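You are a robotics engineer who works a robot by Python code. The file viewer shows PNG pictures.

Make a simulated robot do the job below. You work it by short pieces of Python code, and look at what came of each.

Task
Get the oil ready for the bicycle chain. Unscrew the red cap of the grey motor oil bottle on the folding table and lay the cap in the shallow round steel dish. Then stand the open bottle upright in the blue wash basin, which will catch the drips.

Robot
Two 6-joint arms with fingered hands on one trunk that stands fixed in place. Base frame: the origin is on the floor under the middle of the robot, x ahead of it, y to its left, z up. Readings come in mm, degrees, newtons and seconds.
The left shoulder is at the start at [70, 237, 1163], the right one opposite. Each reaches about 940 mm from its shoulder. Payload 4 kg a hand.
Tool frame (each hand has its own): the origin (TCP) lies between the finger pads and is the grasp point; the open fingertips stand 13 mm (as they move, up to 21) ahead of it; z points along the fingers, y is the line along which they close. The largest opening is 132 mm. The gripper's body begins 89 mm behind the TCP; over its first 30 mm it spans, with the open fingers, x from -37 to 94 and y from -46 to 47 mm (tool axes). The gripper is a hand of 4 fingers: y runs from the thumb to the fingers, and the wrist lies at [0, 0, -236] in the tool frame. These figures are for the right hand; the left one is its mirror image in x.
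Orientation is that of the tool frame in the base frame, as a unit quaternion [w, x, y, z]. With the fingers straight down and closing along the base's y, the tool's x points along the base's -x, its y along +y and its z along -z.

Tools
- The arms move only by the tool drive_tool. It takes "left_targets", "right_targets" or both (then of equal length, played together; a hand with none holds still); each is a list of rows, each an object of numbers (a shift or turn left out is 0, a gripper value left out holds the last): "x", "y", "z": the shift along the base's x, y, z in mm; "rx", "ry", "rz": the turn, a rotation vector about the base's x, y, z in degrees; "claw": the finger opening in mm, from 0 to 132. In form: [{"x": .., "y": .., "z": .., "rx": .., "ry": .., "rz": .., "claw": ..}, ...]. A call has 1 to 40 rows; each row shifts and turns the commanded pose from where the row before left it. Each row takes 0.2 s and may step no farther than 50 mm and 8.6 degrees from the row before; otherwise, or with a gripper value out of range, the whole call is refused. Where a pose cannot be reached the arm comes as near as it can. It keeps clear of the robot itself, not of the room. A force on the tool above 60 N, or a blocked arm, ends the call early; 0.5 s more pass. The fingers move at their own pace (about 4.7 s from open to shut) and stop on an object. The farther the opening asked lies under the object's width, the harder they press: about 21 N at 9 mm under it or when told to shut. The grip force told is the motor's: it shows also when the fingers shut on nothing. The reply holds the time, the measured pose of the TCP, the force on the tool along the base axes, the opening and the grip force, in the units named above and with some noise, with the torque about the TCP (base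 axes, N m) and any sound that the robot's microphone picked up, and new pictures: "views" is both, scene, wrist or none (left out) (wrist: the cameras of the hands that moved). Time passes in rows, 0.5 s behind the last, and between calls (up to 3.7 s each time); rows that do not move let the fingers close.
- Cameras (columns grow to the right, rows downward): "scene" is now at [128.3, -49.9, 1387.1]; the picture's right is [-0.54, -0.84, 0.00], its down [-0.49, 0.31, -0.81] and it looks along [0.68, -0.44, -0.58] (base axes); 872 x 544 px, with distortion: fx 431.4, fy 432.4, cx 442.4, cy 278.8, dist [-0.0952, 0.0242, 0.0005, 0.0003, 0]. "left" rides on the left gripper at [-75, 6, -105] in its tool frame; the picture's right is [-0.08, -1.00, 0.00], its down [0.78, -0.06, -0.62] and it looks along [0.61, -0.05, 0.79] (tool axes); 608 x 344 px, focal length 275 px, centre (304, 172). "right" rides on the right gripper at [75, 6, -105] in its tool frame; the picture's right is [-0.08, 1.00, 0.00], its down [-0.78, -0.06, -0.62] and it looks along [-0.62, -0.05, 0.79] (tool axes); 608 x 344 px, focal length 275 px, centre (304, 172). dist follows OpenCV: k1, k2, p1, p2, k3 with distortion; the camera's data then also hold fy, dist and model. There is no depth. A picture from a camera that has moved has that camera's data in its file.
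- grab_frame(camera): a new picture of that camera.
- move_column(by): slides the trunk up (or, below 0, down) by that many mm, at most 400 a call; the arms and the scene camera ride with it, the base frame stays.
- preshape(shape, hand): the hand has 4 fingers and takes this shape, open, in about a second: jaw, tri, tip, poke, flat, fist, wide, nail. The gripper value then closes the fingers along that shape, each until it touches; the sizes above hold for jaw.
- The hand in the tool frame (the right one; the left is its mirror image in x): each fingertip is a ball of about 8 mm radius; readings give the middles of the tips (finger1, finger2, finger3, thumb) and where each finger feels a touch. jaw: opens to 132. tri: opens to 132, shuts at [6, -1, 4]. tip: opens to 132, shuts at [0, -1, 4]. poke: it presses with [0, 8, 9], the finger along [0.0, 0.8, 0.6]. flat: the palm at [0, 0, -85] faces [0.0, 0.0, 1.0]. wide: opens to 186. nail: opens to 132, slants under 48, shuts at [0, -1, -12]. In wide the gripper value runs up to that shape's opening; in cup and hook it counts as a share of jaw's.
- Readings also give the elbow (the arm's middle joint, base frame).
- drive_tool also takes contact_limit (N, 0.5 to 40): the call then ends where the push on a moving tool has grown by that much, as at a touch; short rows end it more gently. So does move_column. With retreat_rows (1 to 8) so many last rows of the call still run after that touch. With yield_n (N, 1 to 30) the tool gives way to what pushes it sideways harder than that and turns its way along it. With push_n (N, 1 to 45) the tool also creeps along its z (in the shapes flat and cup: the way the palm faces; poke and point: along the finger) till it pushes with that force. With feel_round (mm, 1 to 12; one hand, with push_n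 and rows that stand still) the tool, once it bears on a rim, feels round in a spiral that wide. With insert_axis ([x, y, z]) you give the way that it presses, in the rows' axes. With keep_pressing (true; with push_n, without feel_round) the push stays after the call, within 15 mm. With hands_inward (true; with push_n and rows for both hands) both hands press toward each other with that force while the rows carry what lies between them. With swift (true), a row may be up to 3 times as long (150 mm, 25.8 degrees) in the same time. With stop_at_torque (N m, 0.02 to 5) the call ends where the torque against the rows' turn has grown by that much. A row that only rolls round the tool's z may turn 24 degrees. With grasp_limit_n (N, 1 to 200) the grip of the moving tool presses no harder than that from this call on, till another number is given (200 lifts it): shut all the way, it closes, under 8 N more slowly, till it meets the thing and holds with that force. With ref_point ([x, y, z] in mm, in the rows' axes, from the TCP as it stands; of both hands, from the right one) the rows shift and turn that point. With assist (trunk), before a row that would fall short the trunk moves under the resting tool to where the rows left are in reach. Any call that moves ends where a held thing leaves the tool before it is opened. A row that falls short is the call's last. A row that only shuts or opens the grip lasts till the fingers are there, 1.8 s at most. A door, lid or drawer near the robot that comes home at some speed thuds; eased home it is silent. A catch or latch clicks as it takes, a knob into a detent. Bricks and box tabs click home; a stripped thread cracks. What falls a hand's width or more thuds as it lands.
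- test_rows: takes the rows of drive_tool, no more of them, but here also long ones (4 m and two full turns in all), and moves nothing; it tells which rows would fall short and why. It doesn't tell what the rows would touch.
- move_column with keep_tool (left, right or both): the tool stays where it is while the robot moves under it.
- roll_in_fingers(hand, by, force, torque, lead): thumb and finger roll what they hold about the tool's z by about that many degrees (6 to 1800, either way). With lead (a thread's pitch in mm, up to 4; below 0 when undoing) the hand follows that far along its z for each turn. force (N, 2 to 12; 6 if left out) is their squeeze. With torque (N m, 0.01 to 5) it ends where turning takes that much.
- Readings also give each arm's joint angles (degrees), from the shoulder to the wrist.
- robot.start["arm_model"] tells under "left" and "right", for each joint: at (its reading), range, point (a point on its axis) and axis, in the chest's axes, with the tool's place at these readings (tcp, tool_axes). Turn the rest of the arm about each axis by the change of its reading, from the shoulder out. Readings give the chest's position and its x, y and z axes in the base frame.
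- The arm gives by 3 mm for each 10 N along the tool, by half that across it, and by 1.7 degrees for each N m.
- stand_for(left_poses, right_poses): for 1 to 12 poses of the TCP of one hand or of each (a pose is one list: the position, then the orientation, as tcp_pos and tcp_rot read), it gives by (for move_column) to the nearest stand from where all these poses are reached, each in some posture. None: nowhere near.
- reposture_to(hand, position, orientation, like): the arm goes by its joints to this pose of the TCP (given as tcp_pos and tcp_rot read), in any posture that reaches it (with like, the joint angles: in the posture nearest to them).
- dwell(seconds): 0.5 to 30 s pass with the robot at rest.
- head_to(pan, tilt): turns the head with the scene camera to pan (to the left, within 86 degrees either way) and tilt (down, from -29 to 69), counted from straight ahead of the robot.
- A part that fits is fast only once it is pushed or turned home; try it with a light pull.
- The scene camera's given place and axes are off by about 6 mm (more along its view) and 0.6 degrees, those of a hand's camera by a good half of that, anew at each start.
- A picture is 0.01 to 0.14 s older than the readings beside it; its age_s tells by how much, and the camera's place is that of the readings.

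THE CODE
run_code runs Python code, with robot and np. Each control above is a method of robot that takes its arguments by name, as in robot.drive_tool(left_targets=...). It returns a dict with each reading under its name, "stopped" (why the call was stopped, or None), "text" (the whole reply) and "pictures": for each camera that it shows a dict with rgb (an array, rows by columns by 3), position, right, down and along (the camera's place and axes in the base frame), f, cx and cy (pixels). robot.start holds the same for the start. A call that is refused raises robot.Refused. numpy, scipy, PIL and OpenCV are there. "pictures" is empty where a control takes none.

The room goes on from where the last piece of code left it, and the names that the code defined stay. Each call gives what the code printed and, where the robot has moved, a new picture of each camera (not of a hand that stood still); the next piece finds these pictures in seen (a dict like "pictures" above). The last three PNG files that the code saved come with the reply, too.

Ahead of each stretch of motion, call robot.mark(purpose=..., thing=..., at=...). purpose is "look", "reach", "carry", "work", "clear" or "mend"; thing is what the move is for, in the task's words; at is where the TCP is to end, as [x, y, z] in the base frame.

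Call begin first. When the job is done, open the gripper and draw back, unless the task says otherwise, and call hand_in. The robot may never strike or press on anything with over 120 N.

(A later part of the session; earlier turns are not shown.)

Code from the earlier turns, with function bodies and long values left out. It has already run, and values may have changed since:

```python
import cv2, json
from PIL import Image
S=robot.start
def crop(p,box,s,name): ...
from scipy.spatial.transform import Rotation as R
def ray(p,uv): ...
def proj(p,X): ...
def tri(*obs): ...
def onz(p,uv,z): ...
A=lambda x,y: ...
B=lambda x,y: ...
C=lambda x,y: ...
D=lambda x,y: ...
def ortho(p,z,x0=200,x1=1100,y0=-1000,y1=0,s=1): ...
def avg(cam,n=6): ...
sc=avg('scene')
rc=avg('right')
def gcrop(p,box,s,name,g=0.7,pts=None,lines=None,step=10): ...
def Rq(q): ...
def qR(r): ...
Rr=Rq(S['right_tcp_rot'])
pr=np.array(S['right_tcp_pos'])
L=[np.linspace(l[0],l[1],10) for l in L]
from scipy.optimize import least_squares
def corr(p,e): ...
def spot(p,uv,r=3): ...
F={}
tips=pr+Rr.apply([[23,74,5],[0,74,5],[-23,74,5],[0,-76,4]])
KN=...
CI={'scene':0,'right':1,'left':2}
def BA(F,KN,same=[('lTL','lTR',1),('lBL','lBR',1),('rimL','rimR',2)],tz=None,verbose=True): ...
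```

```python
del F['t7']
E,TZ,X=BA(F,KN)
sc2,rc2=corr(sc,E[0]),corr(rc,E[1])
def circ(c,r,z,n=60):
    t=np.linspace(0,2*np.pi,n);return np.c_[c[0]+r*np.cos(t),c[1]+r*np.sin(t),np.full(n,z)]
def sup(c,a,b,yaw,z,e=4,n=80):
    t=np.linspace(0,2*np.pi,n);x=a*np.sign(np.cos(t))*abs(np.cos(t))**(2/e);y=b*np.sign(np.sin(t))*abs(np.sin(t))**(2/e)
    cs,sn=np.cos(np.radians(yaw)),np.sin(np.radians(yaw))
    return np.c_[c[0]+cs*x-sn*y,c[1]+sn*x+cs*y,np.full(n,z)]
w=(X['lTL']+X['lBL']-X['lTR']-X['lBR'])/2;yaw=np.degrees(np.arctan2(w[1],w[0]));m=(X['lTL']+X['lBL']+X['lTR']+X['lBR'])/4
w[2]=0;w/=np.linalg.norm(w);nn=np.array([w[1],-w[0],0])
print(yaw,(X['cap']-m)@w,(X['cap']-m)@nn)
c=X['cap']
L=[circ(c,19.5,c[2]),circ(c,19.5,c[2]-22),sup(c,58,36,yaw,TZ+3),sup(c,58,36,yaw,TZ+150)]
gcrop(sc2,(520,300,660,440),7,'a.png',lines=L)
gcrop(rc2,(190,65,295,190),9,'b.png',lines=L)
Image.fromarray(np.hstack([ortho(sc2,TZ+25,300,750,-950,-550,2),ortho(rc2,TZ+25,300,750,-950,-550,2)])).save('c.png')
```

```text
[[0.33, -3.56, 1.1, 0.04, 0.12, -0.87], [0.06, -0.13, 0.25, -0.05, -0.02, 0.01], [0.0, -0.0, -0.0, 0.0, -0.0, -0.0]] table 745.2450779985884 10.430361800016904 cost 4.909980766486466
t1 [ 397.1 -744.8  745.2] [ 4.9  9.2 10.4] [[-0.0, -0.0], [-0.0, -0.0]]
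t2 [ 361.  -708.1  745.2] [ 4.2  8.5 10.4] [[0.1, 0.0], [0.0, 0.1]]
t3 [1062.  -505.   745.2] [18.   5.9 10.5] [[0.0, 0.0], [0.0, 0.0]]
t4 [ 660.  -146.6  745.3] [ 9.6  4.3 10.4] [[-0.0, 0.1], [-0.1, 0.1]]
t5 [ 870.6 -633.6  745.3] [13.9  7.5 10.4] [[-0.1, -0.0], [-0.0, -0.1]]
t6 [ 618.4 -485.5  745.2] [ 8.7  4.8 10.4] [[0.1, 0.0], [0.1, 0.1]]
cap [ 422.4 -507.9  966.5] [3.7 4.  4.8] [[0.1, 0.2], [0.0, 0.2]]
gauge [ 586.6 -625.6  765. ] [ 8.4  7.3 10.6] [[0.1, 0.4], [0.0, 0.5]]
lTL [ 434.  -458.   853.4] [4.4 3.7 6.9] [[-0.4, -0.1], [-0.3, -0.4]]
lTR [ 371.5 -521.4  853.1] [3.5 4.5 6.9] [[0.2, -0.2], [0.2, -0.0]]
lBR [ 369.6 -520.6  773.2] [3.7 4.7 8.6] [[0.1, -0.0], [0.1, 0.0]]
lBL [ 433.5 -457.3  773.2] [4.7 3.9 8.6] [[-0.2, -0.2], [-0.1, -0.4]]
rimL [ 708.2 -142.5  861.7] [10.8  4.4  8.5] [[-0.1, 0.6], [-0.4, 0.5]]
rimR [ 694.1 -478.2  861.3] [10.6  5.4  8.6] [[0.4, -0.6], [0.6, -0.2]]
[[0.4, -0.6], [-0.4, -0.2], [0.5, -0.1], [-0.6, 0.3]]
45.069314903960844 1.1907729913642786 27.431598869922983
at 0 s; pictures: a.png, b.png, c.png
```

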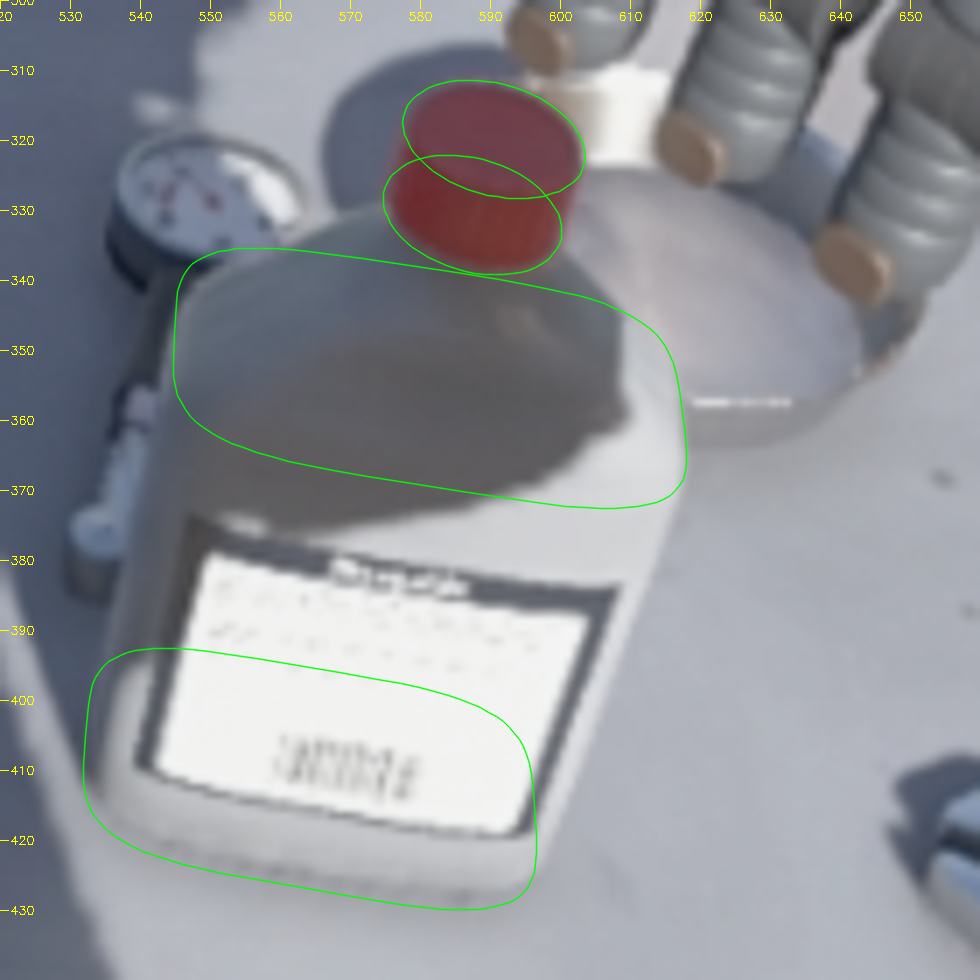

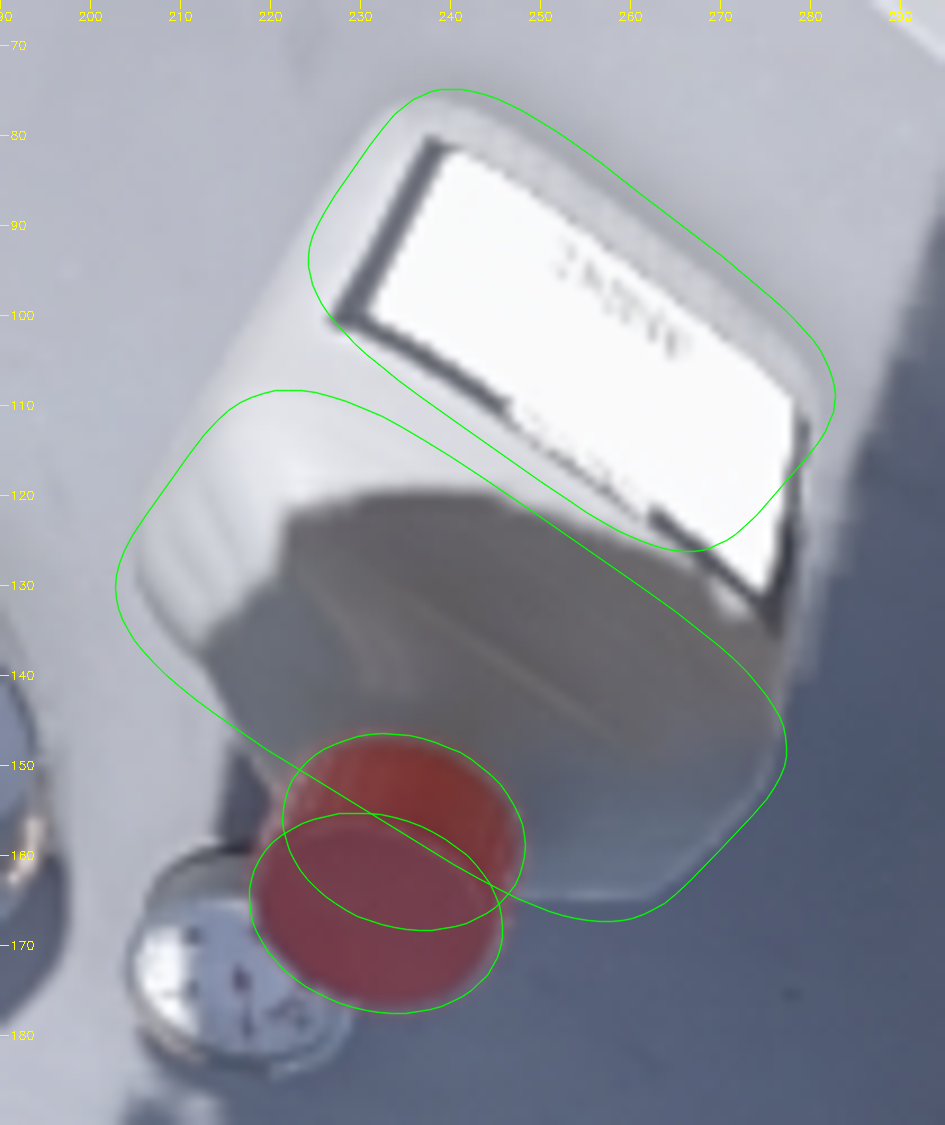

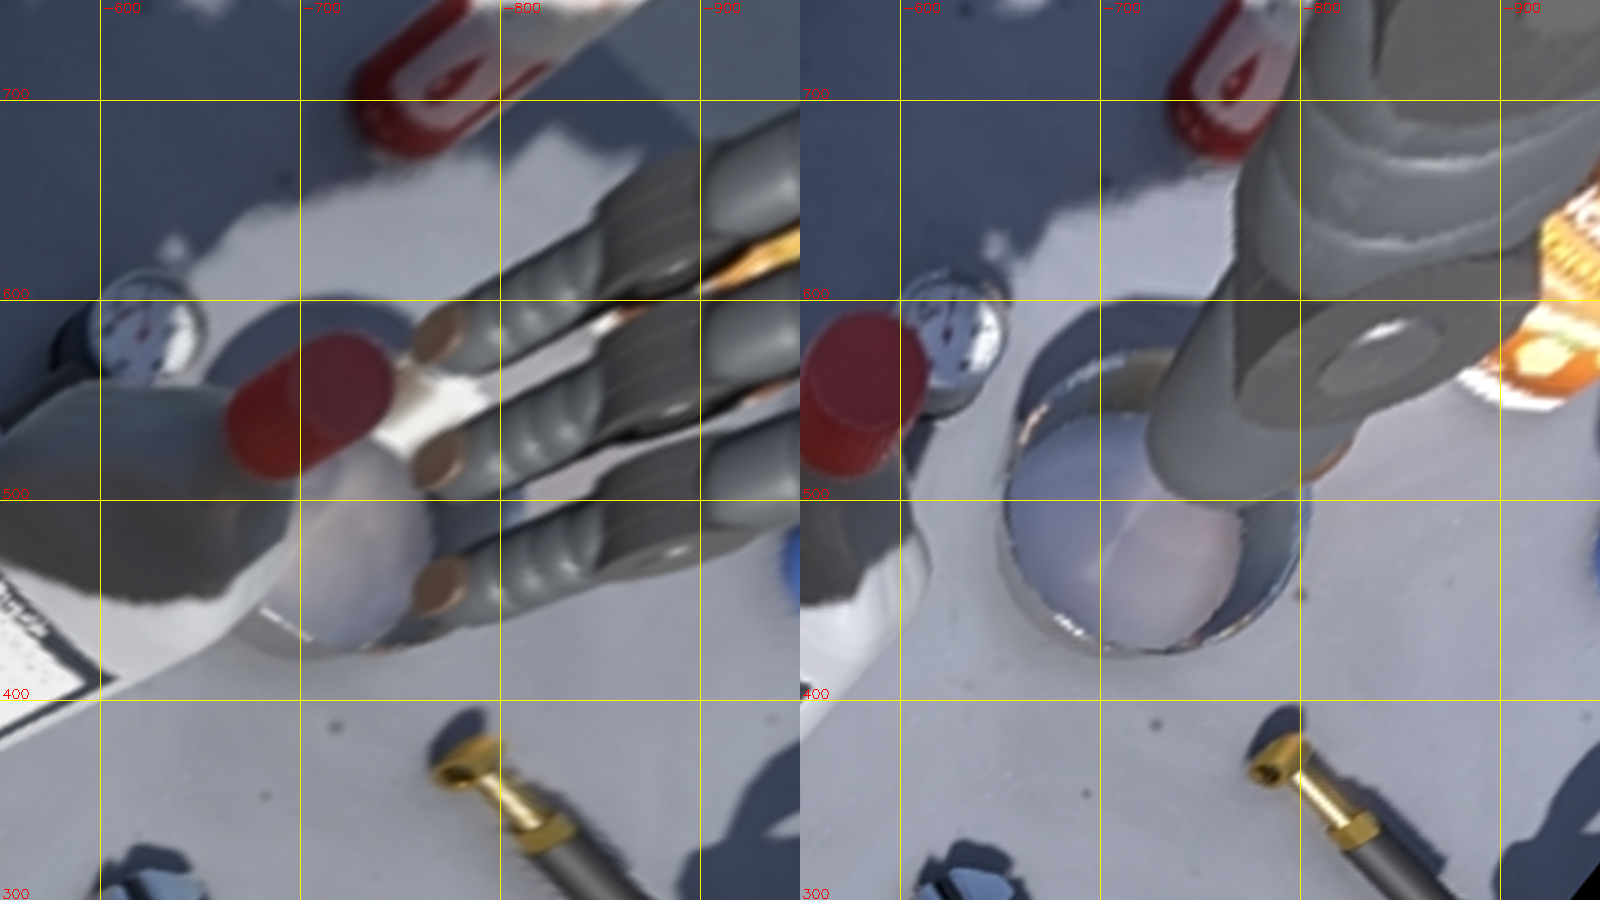

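```python
AM=S['arm_model']
def fk(h,q,cz=1162.2):
    m=AM[h];Rm=np.eye(3);t=np.zeros(3);pts=[]
    for i in range(7):
        p=np.array(m['point'][i]);a=np.array(m['axis'][i]);pts.append(Rm@p+t)
        if np.linalg.norm(a)<.5: continue
        Ri=R.from_rotvec(a/np.linalg.norm(a)*np.radians(q[i]-m['at'][i])).as_matrix()
        t=t+Rm@(p-Ri@p);Rm=Rm@Ri
    o=np.array([1.1,-.6,cz])
    return Rm@np.array(m['tcp'])+t+o,R.from_matrix(Rm@np.array(m['tool_axes']).T),np.array(pts)+o
def ik(h,pos,rot,cz=1162.2,q0=None,n=25):
    rg=np.array(AM[h]['range']);idx=[0,1,3,4,5,6];out=[];rs=np.random.RandomState(0)
    for k in range(n if q0 is None else 1):
        s=rs.uniform(rg[idx,0],rg[idx,1]) if q0 is None else np.clip(np.array(q0)[idx],rg[idx,0]+.01,rg[idx,1]-.01)
        def f(x):
            q=np.zeros(7);q[idx]=x;p,r,_=fk(h,q,cz);return np.r_[p-pos,200*(r*rot.inv()).as_rotvec()]
        o=least_squares(f,s,bounds=(rg[idx,0],rg[idx,1]),max_nfev=60)
        q=np.zeros(7);q[idx]=o.x
        if q0 is not None: return q,np.sqrt(2*o.cost)
        if o.cost<1 and not any(np.abs(q-u).max()<2 for u in out): out.append(q)
    return out
def side(az,tilt,camdown=True):
    a,t=np.radians([az,tilt]);z=np.array([np.cos(a)*np.cos(t),np.sin(a)*np.cos(t),-np.sin(t)])
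    up=np.array([np.cos(a)*np.sin(t),np.sin(a)*np.sin(t),np.cos(t)]);x=up if camdown else -up
    return R.from_matrix(np.c_[x,np.cross(z,x),z])
def down(yaw): return R.from_euler('z',yaw,degrees=True)*Rq([0,0,1,0])
def row(dp,rv=(0,0,0),claw=None):
    d=dict(x=float(dp[0]),y=float(dp[1]),z=float(dp[2]),rx=float(rv[0]),ry=float(rv[1]),rz=float(rv[2]))
    if claw is not None:d['claw']=float(claw)
    return d
pl=np.array(S['left_tcp_pos']);Rl=Rq(S['left_tcp_rot'])
G=np.array([422,-508,855.])
for cd in (True,False):
  for t in (20,35):
    r=side(-45,t,cd)
    print(cd,t)
    for P in (G,np.array([715,-320,858.])):
        for q in ik('left',P,r): print('   ',P,q,fk('left',q)[2][3])
    pre=G-110*r.apply([0,0,1])
    print(robot.test_rows(left_targets=[row(pre-pl,(r*Rl.inv()).as_rotvec(degrees=True)),row(G-pre)])['text'])
    print(robot.stand_for(left_poses=[list(G)+qR(r)])['text'])
for P in ([422,-508,958],[497,-725,762]):
    for q in ik('right',np.array(P),down(0)): print(P,q,fk('right',q)[2][3])
```

```text
True 20
left hand would fall short: row 1, 2 (row 1: joint 2 at its end (1 is at the shoulder); short by 788.0 mm and 137.0 degrees; no clear posture reaches the last pose from here; with assist the robot looks for a place from which the rows are in reach)
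left fingertips at the last pose, as now bent (base frame): [[368.0, -558.0, 832.0], [373.0, -564.0, 854.0], [379.0, -569.0, 875.0], [479.0, -457.0, 854.0]]
by: None
True 35
left hand would fall short: row 1, 2 (row 1: joint 2 at its end (1 is at the shoulder); short by 798.0 mm and 135.0 degrees; no clear posture reaches the last pose from here; with assist the robot looks for a place from which the rows are in reach)
left fingertips at the last pose, as now bent (base frame): [[363.0, -554.0, 834.0], [373.0, -563.0, 853.0], [382.0, -572.0, 871.0], [478.0, -456.0, 853.0]]
by: None
False 20
left hand would fall short: row 1, 2 (row 1: joint 2 at its end (1 is at the shoulder); short by 786.0 mm and 78.0 degrees; no clear posture reaches the last pose from here; with assist the robot looks for a place from which the rows are in reach)
left fingertips at the last pose, as now bent (base frame): [[483.0, -464.0, 875.0], [478.0, -459.0, 854.0], [472.0, -453.0, 832.0], [371.0, -564.0, 854.0]]
by: None
False 35
left hand would fall short: row 1, 2 (row 1: joint 2 at its end (1 is at the shoulder); short by 796.0 mm and 67.0 degrees; no clear posture reaches the last pose from here; with assist the robot looks for a place from which the rows are in reach)
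left fingertips at the last pose, as now bent (base frame): [[487.0, -468.0, 872.0], [477.0, -458.0, 853.0], [468.0, -449.0, 834.0], [371.0, -564.0, 853.0]]
by: None
[497, -725, 762] [  34.7   52.2    0.    46.3   40.6  -93.7 -123.2] [ 221.5 -520.6  999.9]
[497, -725, 762] [  34.7   52.3    0.    46.4 -139.3   93.7   56.9] [ 221.4 -520.7  999.9]
at 0 s; pictures: scene
```

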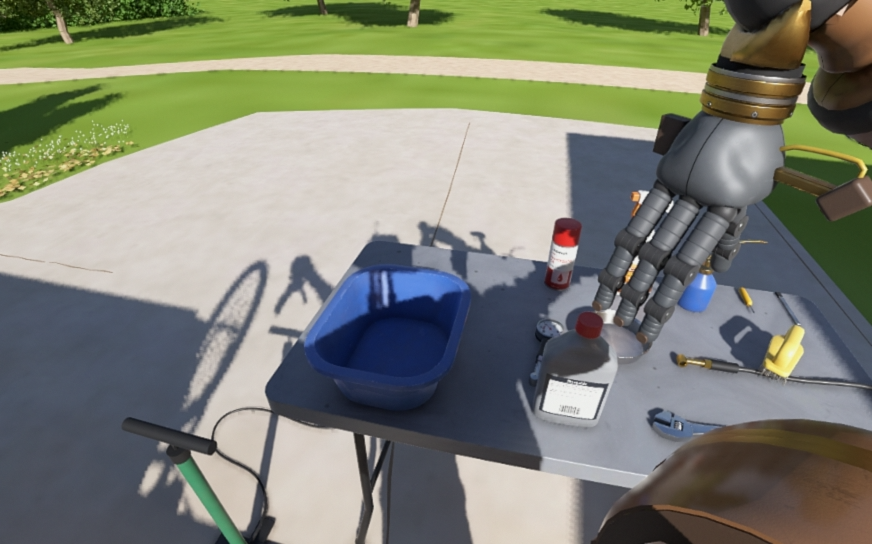

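```python
for q4 in (2,10,20,30,40,50,60):
    p,r,pts=fk('left',[60,-23,0,q4,0,0,0]);print(q4,pts[5],np.linalg.norm(pts[5]-pts[1]).round(1),np.linalg.norm((pts[5]-pts[1])[[0,2]]).round(1))
qr0=S['right_joint angles']
for cz in (1200,1250,1300,1350,1400,1450):
    print('cz',cz)
    for n,P in (('above',[422,-508,1010]),('cap',[422,-508,958]),('dish',[490,-715,758]),('h1',[480,-200,990]),('h2',[430,-180,980]),('h3',[620,-200,1095])):
        q,e=ik('right',np.array(P,float),down(0),cz,q0=[20,45,0,90,-130,100,60]);print('   ',n,q,round(e,1))
# basin fit
rim_s=[C(*p) for p in [(219,510),(232,565),(280,610),(400,640),(600,665),(700,660),(780,615),(820,540),(860,410),(885,300),(860,245),(790,210),(650,186),(530,177),(440,198),(380,248),(300,355),(240,445)]]
rim_r=[D(*p) for p in [(120,640),(140,575),(220,497),(400,352),(520,268),(650,237),(780,245),(850,285),(1020,425),(1054,510),(1020,592),(900,678),(760,765),(600,843),(490,860),(380,835),(200,752),(135,690)]]
in_s=[C(*p) for p in [(258,495),(280,545),(340,580),(470,608),(620,628),(720,605),(775,550),(810,430),(845,290),(820,245),(760,220),(430,215),(370,285),(290,410)]]
in_r=[D(*p) for p in [(168,650),(200,590),(330,480),(480,358),(560,305),(670,287),(770,315),(870,380),(975,470),(1003,535),(970,597),(830,692),(690,778),(590,828),(490,842),(280,768),(195,718)]]
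fl_s=[C(*p) for p in [(392,575),(440,485),(490,420),(560,392),(650,395),(730,412),(785,470)]]
fl_r=[D(*p) for p in [(310,520),(390,568),(480,588),(570,565),(680,485),(780,405),(815,365)]]
def sdrr(P,c,a,b,r,yaw):
    cs,sn=np.cos(np.radians(yaw)),np.sin(np.radians(yaw));d=np.atleast_2d(P)[:,:2]-c[:2]
    q=np.abs(np.c_[d@[cs,sn],d@[-sn,cs]])-[a-r,b-r]
    return np.linalg.norm(np.clip(q,0,None),axis=1)+np.minimum(q.max(1),0)-r
def fitbasin(sc2,rc2,TZ):
    def f(x):
        c=x[:2];o=[]
        for ls,lr,z,abr in ((rim_s,rim_r,x[3],x[4:7]),(in_s,in_r,x[3],x[7:10]),(fl_s,fl_r,TZ+4,x[10:13])):
            P=np.array([onz(sc2,u,z) for u in ls]+[onz(rc2,u,z) for u in lr]);o.append(sdrr(P,c,*abr,x[2]))
        return np.concatenate(o)
    o=least_squares(f,[703,-308,-47,861,175,148,70,160,133,55,125,97,50]);print(o.x,np.abs(o.fun).max());return o.x
BAS=fitbasin(sc2,rc2,TZ)
```

```text
2 [635.7 -37.9 850.5] 701.1 645.3
10 [659.1 -37.6 892.2] 702.9 647.4
20 [680.4 -33.6 947.9] 700.3 646.3
30 [ 692.4  -25.7 1006. ] 692.4 641.0
40 [ 694.7  -14.1 1064.6] 679.3 631.5
50 [ 687.1    0.8 1122. ] 660.9 617.7
60 [ 670.    18.7 1176.5] 637.6 599.4
cz 1200
    above [  7.3  90.    0.  110.4 -87.3  98.1 110.6] 5.5
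    cap [ -1.   90.    0.  110.6 -90.2  90.7 110.6] 7.3
    dish [  30.4   50.8    0.    46.4 -138.1   89.5   57.7] 0.0
    h1 [  19.9   35.4    0.   132.3 -113.6  115.   132.6] 102.4
    h2 [  15.4   38.2    0.   140.3 -109.1  115.   139.9] 99.0
    h3 [  43.9   16.6    0.   104.7 -134.3  115.   113.8] 136.7
cz 1250
    above [ -0.7  90.    0.  110.6 -90.1  91.  110.6] 7.3
    cap [ -9.   90.    0.  110.4 -93.   82.6 110.6] 4.6
    dish [  33.7   47.     0.    36.  -142.1   82.4   53.3] 0.0
    h1 [  14.1   28.4    0.   130.3 -125.4  115.   124.1] 94.7
    h2 [   8.2   31.     0.   138.4 -121.5  115.   130.4] 93.5
    h3 [  40.7    9.     0.   102.3 -150.8  115.   104.8] 121.8
cz 1300
    above [ -8.7  90.    0.  110.4 -92.9  82.9 110.6] 4.8
    cap [  -9.6   80.3    0.   109.4 -102.3   84.2  109.2] 0.0
    dish [  47.    42.8    0.    10.2 -150.2   68.4   44.2] 1.7
    h1 [   9.4   17.5    0.   127.1 -143.   115.   111.9] 84.0
    h2 [   2.    19.4    0.   135.2 -139.4  115.   116.6] 85.4
    h3 [  38.3    3.1    0.    99.1 -164.   115.    98.2] 102.1
cz 1350
    above [  -9.8   81.1    0.   109.5 -101.7   83.7  109.4] 0.0
    cap [  -7.2   67.7    0.   106.3 -113.3   89.2  105.1] 0.0
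    dish [  42.3   40.9    0.    10.2 -147.9   60.9   44.6] 18.0
    h1 [   7.2    4.8    0.   122.  -164.   115.    98.5] 64.4
    h2 [  -1.4    3.     0.   130.1 -164.   115.    98.9] 67.3
    h3 [  36.2    3.1    0.    95.6 -164.   115.    97.4] 81.9
cz 1400
    above [  -7.2   68.1    0.   106.5 -112.9   89.1  105.2] 0.0
    cap [  -6.4   58.5    0.   102.1 -122.    90.   100.3] 0.0
    dish [  38.    38.8    0.    10.2 -146.    53.3   45.1] 37.3
    h1 [   7.7    4.3    0.   114.9 -164.   115.    97.4] 46.7
    h2 [  -0.5    2.7    0.   122.7 -164.   115.    97.9] 51.6
    h3 [  34.8    3.1    0.    91.1 -164.   115.    96.7] 62.4
cz 1450
    above [  -6.4   58.9    0.   102.3 -121.7   90.   100.5] 0.0
    cap [  -5.5   50.8    0.    96.7 -129.5   88.8   95.2] 0.0
    dish [  34.1   36.6    0.    10.2 -144.7   45.8   45.8] 59.8
    h1 [   8.8    4.     0.   107.2 -164.   115.    96.3] 39.4
    h2 [   1.     2.4    0.   114.7 -164.   115.    96.8] 45.9
    h3 [  34.1    3.     0.    86.  -164.   115.    95.8] 47.1
[ 700.  -310.4  -44.2  862.5  165.2  134.5   88.2  146.1  117.8   70.8
  121.1   89.2   65.9] 6.280451670438538
at 0 s; pictures: none, as the robot has not moved
```

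```python
def toolplane(p,uv,pos,rot,x):
    o,d=ray(p,uv);o=rot.inv().apply(o-pos);d=rot.inv().apply(d);return o+d*(x-o[0])/d[0]
for n,uv,x in (('f1 pip',(543,157),34),('f1 dip',(511,100),33),('th pip',(115,234),11.5),('th dip',(125,176),10.5)):
    print(n,toolplane(rc,uv,pr,Rr,x))
G3=lambda x,y:(570+x/3,y/3)
for n,a,b in (('f1 pip',G3(364,827),(543,157)),('f1 dip',G3(291,943),(511,100)),('th pip',G3(512,677),(115,234)),('th dip',G3(492,752),(125,176))):
    Y,e=tri((sc2,a),(rc2,b));print(n,Rr.inv().apply(Y-pr),e)
def toolplaneY(p,uv,pos,rot,y):
    o,d=ray(p,uv);o=rot.inv().apply(o-pos);d=rot.inv().apply(d);return o+d*(y-o[1])/d[1]
for uv in (G3(738,598),G3(783,663),G3(868,535),G3(905,615)):
    print([toolplaneY(sc2,uv,pr,Rr,y) for y in (18,25)])
for cz in (1400,1430,1455):
    print('cz',cz)
    for n,P in (('above',[422,-508,1030]),('cap',[422,-508,955]),('mid',[390,-400,975]),('mid2',[390,-300,965]),('h1',[420,-200,930]),('h1up',[420,-200,965]),('h2',[400,-170,900]),('h2up',[400,-170,935])):
        q,e=ik('right',np.array(P,float),down(0),cz,q0=[0,30,0,100,30,-100,-80]);print('   ',n,q,round(e,1))
    for P in ([420,-185,860],[400,-155,830]):
        print('   left',P,ik('left',np.array(P,float),side(-90,15,False),cz,n=15))
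for cz in (1100,1130,1160,1190):
    print(cz,ik('left',np.array([672,-255,888.]),side(-90,15,False),cz,n=15))
```

```text
f1 pip [ 34.   58.6 -53.2]
f1 dip [ 33.   70.5 -20.9]
th pip [ 11.5 -57.2 -49.7]
th dip [ 10.5 -71.1 -18.4]
f1 pip [ 32.   61.2 -50.3] [0.1, 0.1]
f1 dip [ 31.2  72.5 -18.3] [0.4, 0.4]
th pip [  8.7 -59.9 -47. ] [0.1, 0.1]
th dip [  8.2 -73.5 -15.7] [0.3, 0.3]
[array([  69.7,   18. , -116. ]), array([  71.2,   25. , -118.2])]
[array([  82.7,   18. , -106.7]), array([  84. ,   25. , -109.2])]
[array([  84.5,   18. , -135.7]), array([  85.7,   25. , -137.5])]
[array([  96.5,   18. , -123.7]), array([  97.5,   25. , -125.7])]
cz 1400
    above [ -7.8  72.5   0.  107.8  71.  -87.9 -73. ] 0.0
    cap [ -6.3  58.    0.  101.8  57.4 -90.  -80. ] 0.0
    mid [  -8.3   49.     0.   119.9   49.7 -101.5  -67.4] 0.0
    mid2 [  -5.4   22.4    0.   125.3   26.2 -115.   -75.2] 9.1
    h1 [  -0.8   -9.4    0.   116.6  -10.5 -115.   -94.7] 1.9
    h1up [  -1.6  -14.1    0.   121.9  -17.8 -115.   -99.2] 18.0
    h2 [  -5.6  -16.3    0.   115.4  -17.1 -108.7  -97.3] 0.0
    h2up [  -3.9  -18.1    0.   119.5  -19.8 -114.2  -99.7] 0.0
   left [420, -185, 860] [array([  2.4, -21.3,   0. ,  65.2,  56. , -76.2, -18. ]), array([   2.4,  -21.3,    0. ,   65.2, -124. ,   76.2,  162. ])]
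   left [400, -155, 830] [array([  0.6, -17.6,   0. ,  63.7,  60.1, -76.3, -22. ]), array([   0.6,  -17.6,    0. ,   63.7, -119.9,   76.3,  158. ])]
cz 1430
    above [ -7.   66.1   0.  105.7  65.1 -89.5 -75.7] 0.0
    cap [ -5.8  53.2   0.   98.7  52.9 -89.4 -83.1] 0.0
    mid [  -9.2   44.5    0.   116.9   44.7 -100.1  -71.2] 0.0
    mid2 [  -5.4   17.6    0.   121.3   19.3 -114.4  -80.1] 0.0
    h1 [  -2.    -8.4    0.   112.9   -9.  -110.6  -93.5] 0.0
    h1up [  -1.    -9.9    0.   117.4  -11.3 -115.   -95.2] 4.3
    h2 [  -6.6  -14.8    0.   111.4  -15.2 -104.1  -95.5] 0.0
    h2up [  -5.4  -16.5    0.   116.   -17.5 -109.5  -97.6] 0.0
   left [420, -185, 860] [array([  5.6, -19.6,   0. ,  56.3,  59.5, -72.9, -23.2]), array([   5.5,  -19.6,    0. ,   56.3, -120.5,   72.9,  156.8])]
   left [400, -155, 830] [array([  4.2, -16.2,   0. ,  53.9,  63.4, -73.2, -27.7]), array([   4.2,  -16.2,    0. ,   53.9, -116.6,   73.2,  152.3])]
cz 1455
    above [ -6.6  61.4   0.  103.6  60.7 -90.  -78. ] 0.0
    cap [ -5.4  49.6   0.   95.7  49.3 -88.4 -85.6] 0.0
    mid [ -9.7  41.1   0.  114.1  40.9 -98.6 -74.3] 0.0
    mid2 [  -6.7   16.2    0.   118.3   17.3 -110.4  -81.9] 0.0
    h1 [  -2.9   -7.9    0.   109.6   -8.2 -106.5  -92.7] 0.0
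    h1up [  -1.5   -8.7    0.   114.1   -9.4 -112.3  -93.8] 0.0
    h2 [  -7.1  -13.7    0.   107.8  -13.8 -100.2  -94.2] 0.0
    h2up [  -6.3  -15.3    0.   112.7  -15.8 -105.6  -96.1] 0.0
   left [420, -185, 860] [array([  9.1, -18.3,   0. ,  47.2,  62.9, -70. , -28.5]), array([   9.1,  -18.3,    0. ,   47.2, -117.1,   70. ,  151.5])]
   left [400, -155, 830] [array([  8.3, -15. ,   0. ,  43.7,  66.8, -70.4, -33.7]), array([   8.3,  -15. ,    0. ,   43.7, -113.2,   70.5,  146.3])]
1100 []
1130 []
1160 []
1190 [array([ 56.5, -22.5,   0. ,  22.1,  65.1, -67.4,  -3.8])]
at 0 s; pictures: none, as the robot has not moved
```

```python
robot.mark(purpose="look",thing="free space for the left arm",at=list(pl))
r=robot.head_to(pan=40,tilt=30)
scL=r['pictures']['scene'];print(r['text'])
```

```text
time: 1.9
left_tcp_pos: [435.2, 370.0, 1042.7]
left_tcp_rot: [0.0, -0.001, 1.0, 0.0]
left_wrist_force: [0.3, 0.3, -0.1]
left_wrist_torque: [-0.01, -0.02, -0.01]
left_width: 131.9
left_finger_force: 0.0
left_shape: jaw
left_fingertips: [[-23.1, 73.2, 6.0], [0.0, 73.3, 5.0], [23.8, 73.8, 4.6], [0.4, -75.8, 3.8]]
left_joint angles: [-8.6, 141.9, 0.0, 119.8, 134.6, -58.9, 110.9]
left_elbow: [141.1, 457.9, 1436.3]
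right_tcp_pos: [274.3, -395.7, 1169.8]
right_tcp_rot: [0.0, -0.001, 1.0, 0.0]
right_wrist_force: [-0.6, 0.2, 0.8]
right_wrist_torque: [0.01, -0.02, 0.02]
right_width: 131.9
right_finger_force: 0.1
right_shape: jaw
right_fingertips: [[23.4, 74.4, 5.0], [0.0, 73.3, 5.1], [-23.1, 74.3, 4.9], [0.4, -75.2, 3.7]]
right_joint angles: [42.5, 105.2, 0.0, 129.6, -50.9, 113.4, 132.0]
right_elbow: [28.1, -580.6, 1254.5]
trunk travel left (down, up): [-645.0, 295.0]
chest position: [1.1, -0.0, 1162.9]
chest axes: [[1.0, 0.0012, -0.0003], [-0.0012, 1.0, 0.0001], [0.0003, -0.0001, 1.0]]
head pan, tilt: [40.1, 30.0]
at 2 s; pictures: scene
```

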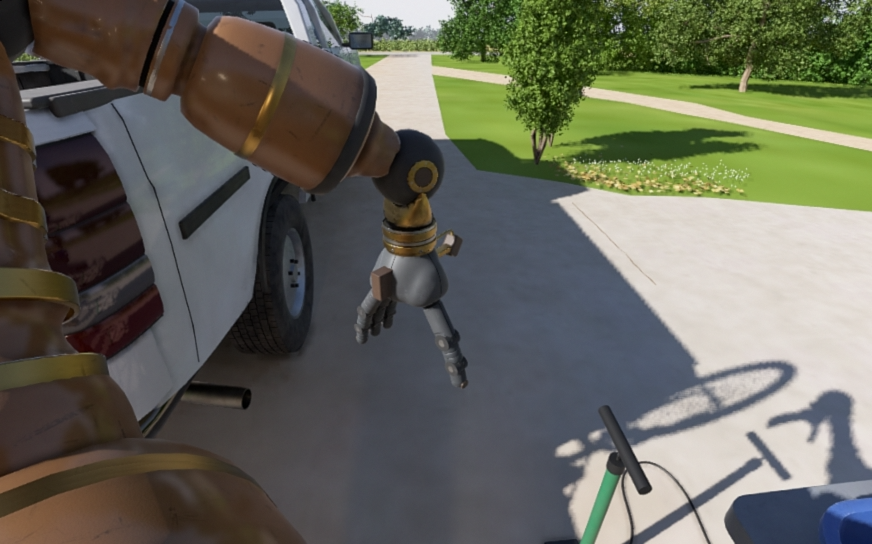

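```python
scL=avg('scene',4);scL2=corr(scL,E[0])
print('tyre',onz(scL2,(275,355),0))
print('pump',tri((scL2,(604,409)),(sc2,(126,425))),tri((scL2,(644,488)),(sc2,(213,447))))
for uv in ((160,300),(100,340),(246,398),(200,365),(360,40)):
    o,d=ray(scL2,uv);print(uv,d.round(2).tolist(),[o+d*(y-o[1])/d[1] for y in (900,1200,1500)])
gcrop(scL2,(335,190,495,400),6,'a.png',pts=pl+Rl.apply(S['left_fingertips']))
gcrop(sc2,(630,90,750,210),7,'b.png')
```

```text
tyre [ 848.9 1754.9    0. ]
pump (array([923.9, 227.4, 633.7]), [3.9, 3.9]) (array([819.2,  80. , 581.9]), [3.3, 3.3])
(160, 300) [0.17, 0.87, -0.46] [array([286.3, 900. , 962.1]), array([ 343.6, 1200. ,  805.6]), array([ 400.9, 1500. ,  649.1])]
(100, 340) [0.05, 0.87, -0.49] [array([171.3, 900. , 931.8]), array([ 187.3, 1200. ,  764.4]), array([ 203.4, 1500. ,  597. ])]
(246, 398) [0.22, 0.72, -0.66] [array([387.1, 900. , 631.5]), array([ 480.5, 1200. ,  356.4]), array([ 573.9, 1500. ,   81.3])]
(200, 365) [0.18, 0.79, -0.58] [array([315.2, 900. , 782.4]), array([ 382.9, 1200. ,  561.4]), array([ 450.6, 1500. ,  340.4])]
(360, 40) [0.64, 0.77, -0.01] [array([ 823.4,  900. , 1392.2]), array([1073.2, 1200. , 1389.9]), array([1323.1, 1500. , 1387.5])]
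at 2 s; pictures: a.png, b.png
```

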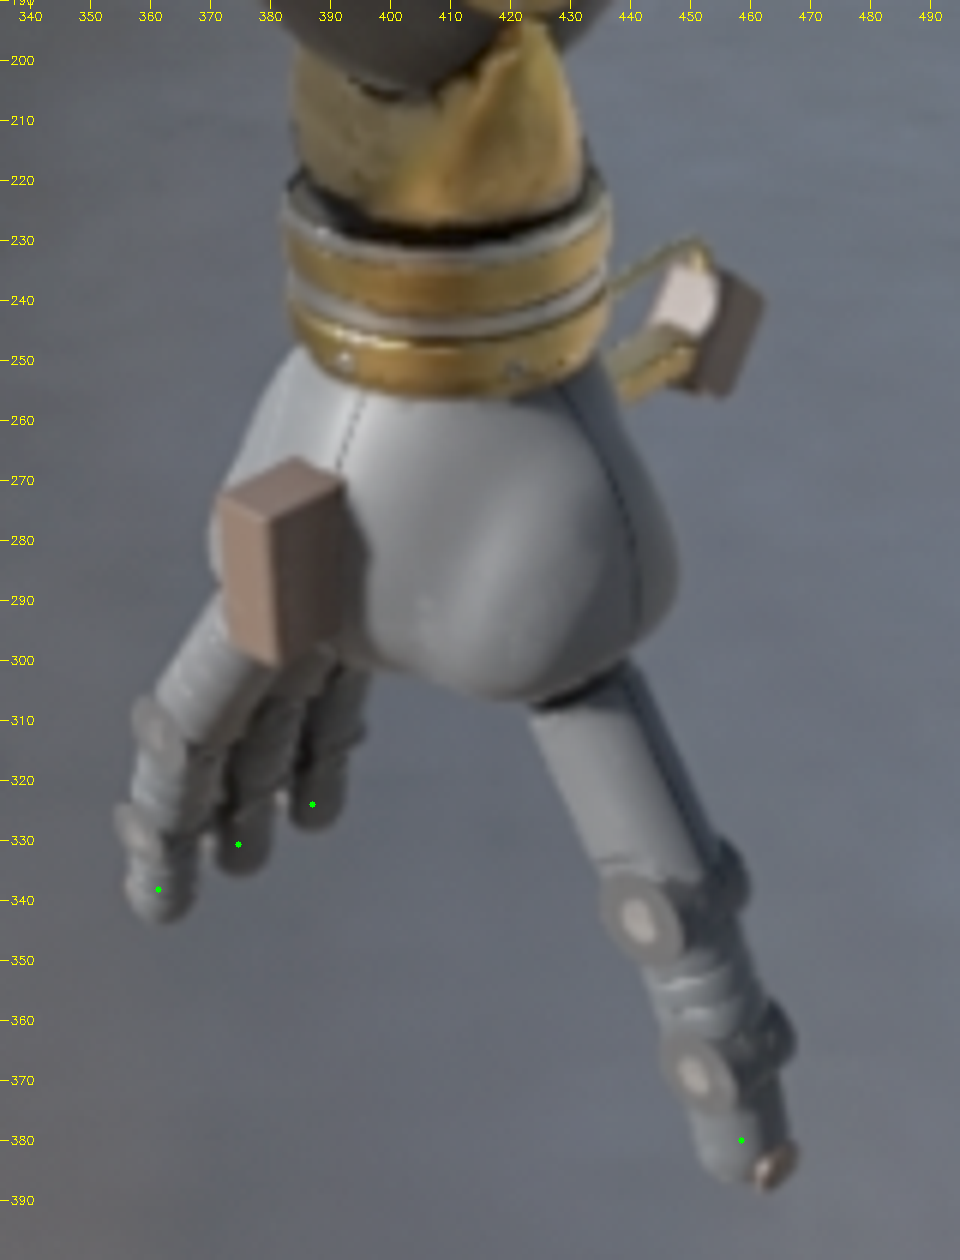

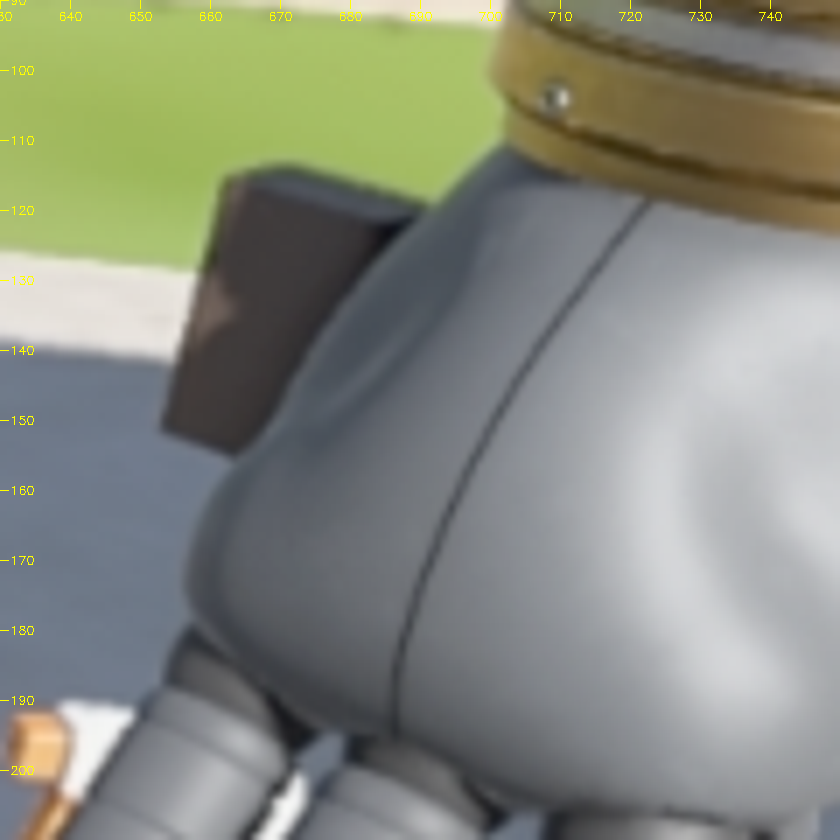

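```python
CZ=1443
def jpath(h,qa,qb,cz,n=10):
    qa,qb=np.array(qa,float),np.array(qb,float);a=fk(h,qa,cz)[0];b=fk(h,qb,cz)[0]
    for s in np.linspace(0,1,n+1):
        q=qa+s*(qb-qa);p,r,pts=fk(h,q,cz);t=np.clip((p-a)@(b-a)/((b-a)@(b-a)),0,1)
        print(round(s,1),'tcp',p,'z',r.apply([0,0,1]).round(2).tolist(),'wr',pts[5],'el',pts[3],'dev',np.linalg.norm(p-a-t*(b-a)).round())
qR1,e=ik('right',np.array([422,-508,1060.]),down(-135),CZ,q0=[0,60,0,100,60,-90,60]);print(qR1,e)
jpath('right',qr0,qR1,CZ)
ql0=S['left_joint angles']
qL1,e=ik('left',np.array([415,-60,885.]),side(-90,15,False),CZ,q0=[5,-10,0,60,60,-70,-25]);print(qL1,e)
jpath('left',ql0,qL1,CZ)
```

```text
[ -7.3  69.5   0.  106.9  68.3 -88.8  60.8] 3.623083626711267e-13
0.0 tcp [ 274.  -396.2 1450.9] z [0.0, 0.0, -1.0] wr [ 273.8 -396.3 1687.2] el [  30.5 -583.1 1533.8] dev 0.0
0.1 tcp [ 313.7 -304.4 1455.8] z [0.04, 0.45, -0.89] wr [ 304.7 -409.8 1667.1] el [  51.7 -588.3 1519.7] dev 100.0
0.2 tcp [ 354.7 -235.  1500.5] z [0.09, 0.8, -0.6] wr [ 334.1 -423.2 1642. ] el [  70.2 -592.1 1502.5] dev 187.0
0.3 tcp [ 411.7 -210.8 1562.8] z [0.21, 0.95, -0.21] wr [ 361.  -436.3 1612. ] el [  85.5 -594.6 1482.7] dev 257.0
0.4 tcp [ 488.1 -238.9 1608.6] z [0.44, 0.89, 0.13] wr [ 384.8 -449.1 1577.2] el [  97.4 -595.6 1460.7] dev 309.0
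0.5 tcp [ 571.9 -308.8 1606.2] z [0.71, 0.65, 0.29] wr [ 404.7 -461.3 1538.1] el [ 105.6 -595.3 1437. ] dev 347.0
0.6 tcp [ 639.1 -396.9 1540.3] z [0.93, 0.32, 0.19] wr [ 419.9 -472.7 1495. ] el [ 109.7 -593.6 1412.3] dev 373.0
0.7 tcp [ 664.2 -475.3 1419.6] z [0.99, 0.03, -0.12] wr [ 429.8 -483.3 1448.5] el [ 109.8 -590.5 1387.2] dev 355.0
0.8 tcp [ 631.9 -522.5 1273.9] z [0.84, -0.13, -0.53] wr [ 433.8 -492.8 1399.3] el [ 105.8 -586.  1362.2] dev 276.0
0.9 tcp [ 544.4 -530.6 1142.9] z [0.48, -0.12, -0.87] wr [ 431.4 -501.1 1348.3] el [  97.8 -580.2 1337.9] dev 147.0
1.0 tcp [ 422. -508. 1060.] z [-0.0, -0.0, -1.0] wr [ 422.1 -508.  1296.3] el [  85.8 -573.1 1315. ] dev 0.0
[  0.2  -7.7   0.   70.3  68.4 -82.6 -18. ] 3.6837193264940176e-13
0.0 tcp [ 435.5  369.1 1323.6] z [0.0, -0.0, -1.0] wr [ 435.6  369.3 1559.9] el [ 143.8  457.3 1717.4] dev 0.0
0.1 tcp [ 459.9  398.  1307.2] z [0.08, -0.14, -0.99] wr [ 441.6  430.5 1540.5] el [ 130.7  522.7 1652.4] dev 41.0
0.2 tcp [ 478.   426.3 1275.4] z [0.15, -0.26, -0.95] wr [ 443.5  487.9 1500.9] el [ 117.8  568.5 1572.6] dev 86.0
0.3 tcp [ 489.5  446.9 1227. ] z [0.2, -0.37, -0.91] wr [ 442.1  534.3 1441.4] el [ 106.4  591.9 1483.4] dev 135.0
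0.4 tcp [ 494.8  452.1 1163.7] z [0.24, -0.47, -0.85] wr [ 438.5  562.7 1364.8] el [  97.6  591.1 1391. ] dev 182.0
0.5 tcp [ 494.2  434.8 1090. ] z [0.26, -0.56, -0.79] wr [ 434.   567.1 1276.3] el [  91.8  566.2 1301.7] dev 219.0
0.6 tcp [ 488.3  389.4 1013.7] z [0.25, -0.65, -0.72] wr [ 429.4  543.1 1183.2] el [  89.3  518.9 1221.7] dev 239.0
0.7 tcp [477.5 313.6 944.6] z [0.22, -0.74, -0.63] wr [ 425.4  488.7 1094.4] el [  90.   452.5 1156.5] dev 231.0
0.8 tcp [462.  208.9 893.6] z [0.17, -0.83, -0.53] wr [ 422.1  404.9 1019.4] el [  93.1  371.3 1110.6] dev 191.0
0.9 tcp [441.4  81.2 871.1] z [0.1, -0.91, -0.41] wr [419.  295.8 967.4] el [  97.9  281.  1087.4] dev 113.0
1.0 tcp [415. -60. 885.] z [-0.0, -0.97, -0.26] wr [415.1 168.2 946.2] el [ 103.4  187.7 1088.3] dev 0.0
at 2 s; pictures: none, as the robot has not moved
```

```python
from scipy.optimize import minimize
def seg(h,qa,qb,cz,n=12):
    P=np.array([fk(h,np.array(qa)+s*(np.array(qb)-qa),cz)[0] for s in np.linspace(0,1,n+1)])
    a,b=P[0],P[-1];t=np.clip((P-a)@(b-a)/((b-a)@(b-a)),0,1)
    return np.linalg.norm(np.diff(P,axis=0),axis=1).sum(),np.linalg.norm(P-a-t[:,None]*(b-a),axis=1).max(),min(a[2],b[2])-P[:,2].min()
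qR1,e=ik('right',np.array([422,-508,1070.]),down(-135),CZ,q0=qR1)
def cost(x):
    q=np.insert(x,2,0);a=seg('right',qr0,q,CZ);b=seg('right',q,qR1,CZ)
    return a[0]+b[0]+10*max(0,a[1]-170)+10*max(0,b[1]-170)+10*max(0,a[2]-30)+10*max(0,b[2]-10)+3*(np.linalg.norm(q-qr0)+np.linalg.norm(q-qR1))
for b6,b2 in (((-40,-14),(50,83)),((14,40),(50,83))):
    o=minimize(cost,[10,80,115,20,np.mean(b6),90],bounds=[(-30,50),b2,(80,132),(-60,80),b6,(50,140)],method='Powell',options=dict(maxfev=900))
    q=np.insert(o.x,2,0);print(q,o.fun,seg('right',qr0,q,CZ),seg('right',q,qR1,CZ))
    jpath('right',qr0,q,CZ,4);jpath('right',q,qR1,CZ,4)
    if b6[0]<0: qw=q
    else: qw2=q
```

```text
[-27.2  74.3   0.  129.1 -21.9 -14.   93.1] 1771.183854601058 (np.float64(536.911933232706), np.float64(169.78033626929113), np.float64(0.0)) (np.float64(388.3943889519016), np.float64(112.42883327622559), np.float64(2.4515208375935345))
0.0 tcp [ 274.  -396.2 1450.9] z [0.0, 0.0, -1.0] wr [ 273.8 -396.3 1687.2] el [  30.5 -583.1 1533.8] dev 0.0
0.2 tcp [ 350.2 -270.8 1398.9] z [0.01, 0.55, -0.83] wr [ 346.9 -401.2 1595.9] el [  79.4 -592.6 1498.9] dev 100.0
0.5 tcp [ 423.6 -193.7 1382.8] z [0.17, 0.89, -0.43] wr [ 383.2 -403.2 1484.5] el [ 102.  -595.7 1446.1] dev 166.0
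0.8 tcp [ 508.8 -208.  1336. ] z [0.55, 0.82, -0.13] wr [ 377.9 -402.2 1367.2] el [  93.2 -592.3 1389.2] dev 142.0
1.0 tcp [ 541.6 -304.3 1205.7] z [0.89, 0.4, -0.23] wr [ 331.4 -398.2 1259. ] el [  54.5 -582.4 1343. ] dev 0.0
0.0 tcp [ 541.6 -304.3 1205.7] z [0.89, 0.4, -0.23] wr [ 331.4 -398.2 1259. ] el [  54.5 -582.4 1343. ] dev 0.0
0.2 tcp [ 576.2 -418.7 1176.2] z [0.92, 0.02, -0.38] wr [ 358.  -424.1 1266.7] el [  61.6 -581.3 1338.4] dev 89.0
0.5 tcp [ 554.6 -503.  1124.4] z [0.73, -0.22, -0.65] wr [ 382.2 -451.3 1277.5] el [  69.4 -580.1 1334.2] dev 112.0
0.8 tcp [ 494.4 -531.3 1079. ] z [0.38, -0.22, -0.9] wr [ 403.7 -479.3 1290.9] el [  77.9 -578.9 1330.7] dev 74.0
1.0 tcp [ 422. -508. 1070.] z [0.0, -0.0, -1.0] wr [ 422.1 -508.  1306.3] el [  86.9 -577.7 1327.9] dev 0.0
[-30.   74.9   0.  108.6  10.5  40.   99.2] 1715.7672867512383 (np.float64(461.6781442182349), np.float64(135.1114104058086), np.float64(0.0)) (np.float64(420.83447793252475), np.float64(147.07821157002897), np.float64(6.387668652446337))
0.0 tcp [ 274.  -396.2 1450.9] z [0.0, 0.0, -1.0] wr [ 273.8 -396.3 1687.2] el [  30.5 -583.1 1533.8] dev 0.0
0.2 tcp [ 311.9 -299.9 1409.9] z [-0.21, 0.54, -0.82] wr [ 361.9 -427.  1602.7] el [  79.7 -592.5 1499.5] dev 82.0
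0.5 tcp [ 365.4 -241.8 1395.5] z [-0.2, 0.91, -0.36] wr [ 413.7 -456.8 1480.8] el [ 101.9 -595.7 1447. ] dev 132.0
0.8 tcp [ 447.4 -250.3 1344.8] z [0.15, 0.99, 0.03] wr [ 412.7 -484.  1338.1] el [  91.7 -592.6 1391. ] dev 115.0
1.0 tcp [ 497.3 -321.5 1204.2] z [0.62, 0.78, 0.03] wr [ 350.6 -506.7 1198. ] el [  51.3 -583.3 1346.8] dev 0.0
0.0 tcp [ 497.3 -321.5 1204.2] z [0.62, 0.78, 0.03] wr [ 350.6 -506.7 1198. ] el [  51.3 -583.3 1346.8] dev 0.0
0.2 tcp [ 582.7 -413.1 1172.3] z [0.89, 0.4, -0.21] wr [ 371.8 -507.1 1222.5] el [  58.8 -582.  1341.1] dev 114.0
0.5 tcp [ 587.  -492.1 1118. ] z [0.83, 0.07, -0.55] wr [ 390.9 -507.5 1248.9] el [  67.3 -580.6 1335.9] dev 147.0
0.8 tcp [ 523.3 -521.9 1071.3] z [0.49, -0.06, -0.87] wr [ 407.7 -507.8 1276.9] el [  76.7 -579.2 1331.4] dev 100.0
1.0 tcp [ 422. -508. 1070.] z [0.0, -0.0, -1.0] wr [ 422.1 -508.  1306.3] el [  86.9 -577.7 1327.9] dev 0.0
at 2 s; pictures: none, as the robot has not moved
```

```python
def show(r,h=('left','right')):
    global last
    last=r
    print('t',r['time'],'stopped',r['stopped'],'cz',r['chest position'])
    for k in ([h] if isinstance(h,str) else h):
        print(k,{n[len(k)+1:]:v for n,v in r.items() if n.startswith(k)})
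    print({n:v for n,v in r.items() if not n.startswith(('left','right','chest','head','trunk')) and n not in('text','pictures','time','stopped')})
robot.mark(purpose="reach",thing="red cap of the motor oil bottle",at=[422,-508,958])
robot.head_to(pan=-35,tilt=50)
r=robot.move_column(by=280);show(r)
scH=robot.grab_frame(camera='scene')['pictures']['scene']
CZ=r['chest position'][2]
p,rr,_=fk('right',qw,CZ)
r=robot.reposture_to(hand='right',position=p.tolist(),orientation=qR(rr),like=qw.tolist());show(r,'right')
if np.abs(np.array(r['right_joint angles'])-qw).max()<15:
    scH=avg('scene',4)
    r=robot.reposture_to(hand='right',position=[422,-508,1070],orientation=qR(down(-135)),like=qR1.tolist());show(r,'right')
Image.fromarray(scH['rgb']).save('a.png')
```

```text
t 7.7 stopped None cz [-0.3, -0.5, 1443.6]
left {'tcp_pos': [435.9, 370.0, 1323.8], 'tcp_rot': [0.0, 0.0, 1.0, 0.0], 'wrist_force': [-0.7, -0.9, 0.4], 'wrist_torque': [0.03, 0.04, 0.03], 'width': 131.9, 'finger_force': 0.0, 'shape': 'jaw', 'fingertips': [[-23.1, 73.2, 6.0], [0.0, 73.3, 5.0], [23.8, 73.8, 4.6], [0.4, -75.8, 3.8]], 'joint angles': [-8.7, 141.9, 0.0, 119.7, 134.6, -58.9, 110.9], 'elbow': [143.4, 456.4, 1717.0]}
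right {'tcp_pos': [272.9, -395.4, 1450.4], 'tcp_rot': [0.0, -0.001, 1.0, 0.0], 'wrist_force': [-0.2, -0.2, 0.0], 'wrist_torque': [0.01, -0.01, 0.0], 'width': 131.9, 'finger_force': 0.0, 'shape': 'jaw', 'fingertips': [[23.4, 74.4, 5.0], [0.0, 73.3, 5.1], [-23.1, 74.3, 4.9], [0.4, -75.2, 3.7]], 'joint angles': [42.5, 105.0, 0.0, 129.7, -50.9, 113.5, 132.1], 'elbow': [33.3, -581.2, 1531.6]}
{}
t 12.0 stopped None cz [-0.1, -1.0, 1443.2]
right {'tcp_pos': [541.9, -304.4, 1205.9], 'tcp_rot': [0.308, 0.464, 0.628, 0.543], 'wrist_force': [-0.3, -0.2, 0.6], 'wrist_torque': [-0.02, 0.02, 0.0], 'width': 131.9, 'finger_force': 0.1, 'shape': 'jaw', 'fingertips': [[23.4, 74.4, 5.0], [0.0, 73.3, 5.1], [-23.1, 74.3, 4.9], [0.4, -75.2, 3.7]], 'joint angles': [-27.1, 74.3, 0.0, 129.1, -22.9, -14.0, 94.0], 'elbow': [54.9, -581.5, 1339.9]}
{}
t 15.2 stopped None cz [0.8, -0.8, 1442.1]
right {'tcp_pos': [422.4, -508.0, 1069.8], 'tcp_rot': [-0.001, 0.923, 0.385, 0.0], 'wrist_force': [1.0, -0.9, 0.4], 'wrist_torque': [-0.03, 0.02, -0.02], 'width': 132.0, 'finger_force': 0.1, 'shape': 'jaw', 'fingertips': [[23.4, 74.4, 5.0], [0.0, 73.3, 5.1], [-23.1, 74.3, 4.9], [0.4, -75.2, 3.7]], 'joint angles': [-7.6, 72.0, 0.0, 107.5, 70.6, -87.9, 61.4], 'elbow': [85.6, -577.7, 1328.8]}
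{}
at 15 s; pictures: scene, right, left, a.png
```

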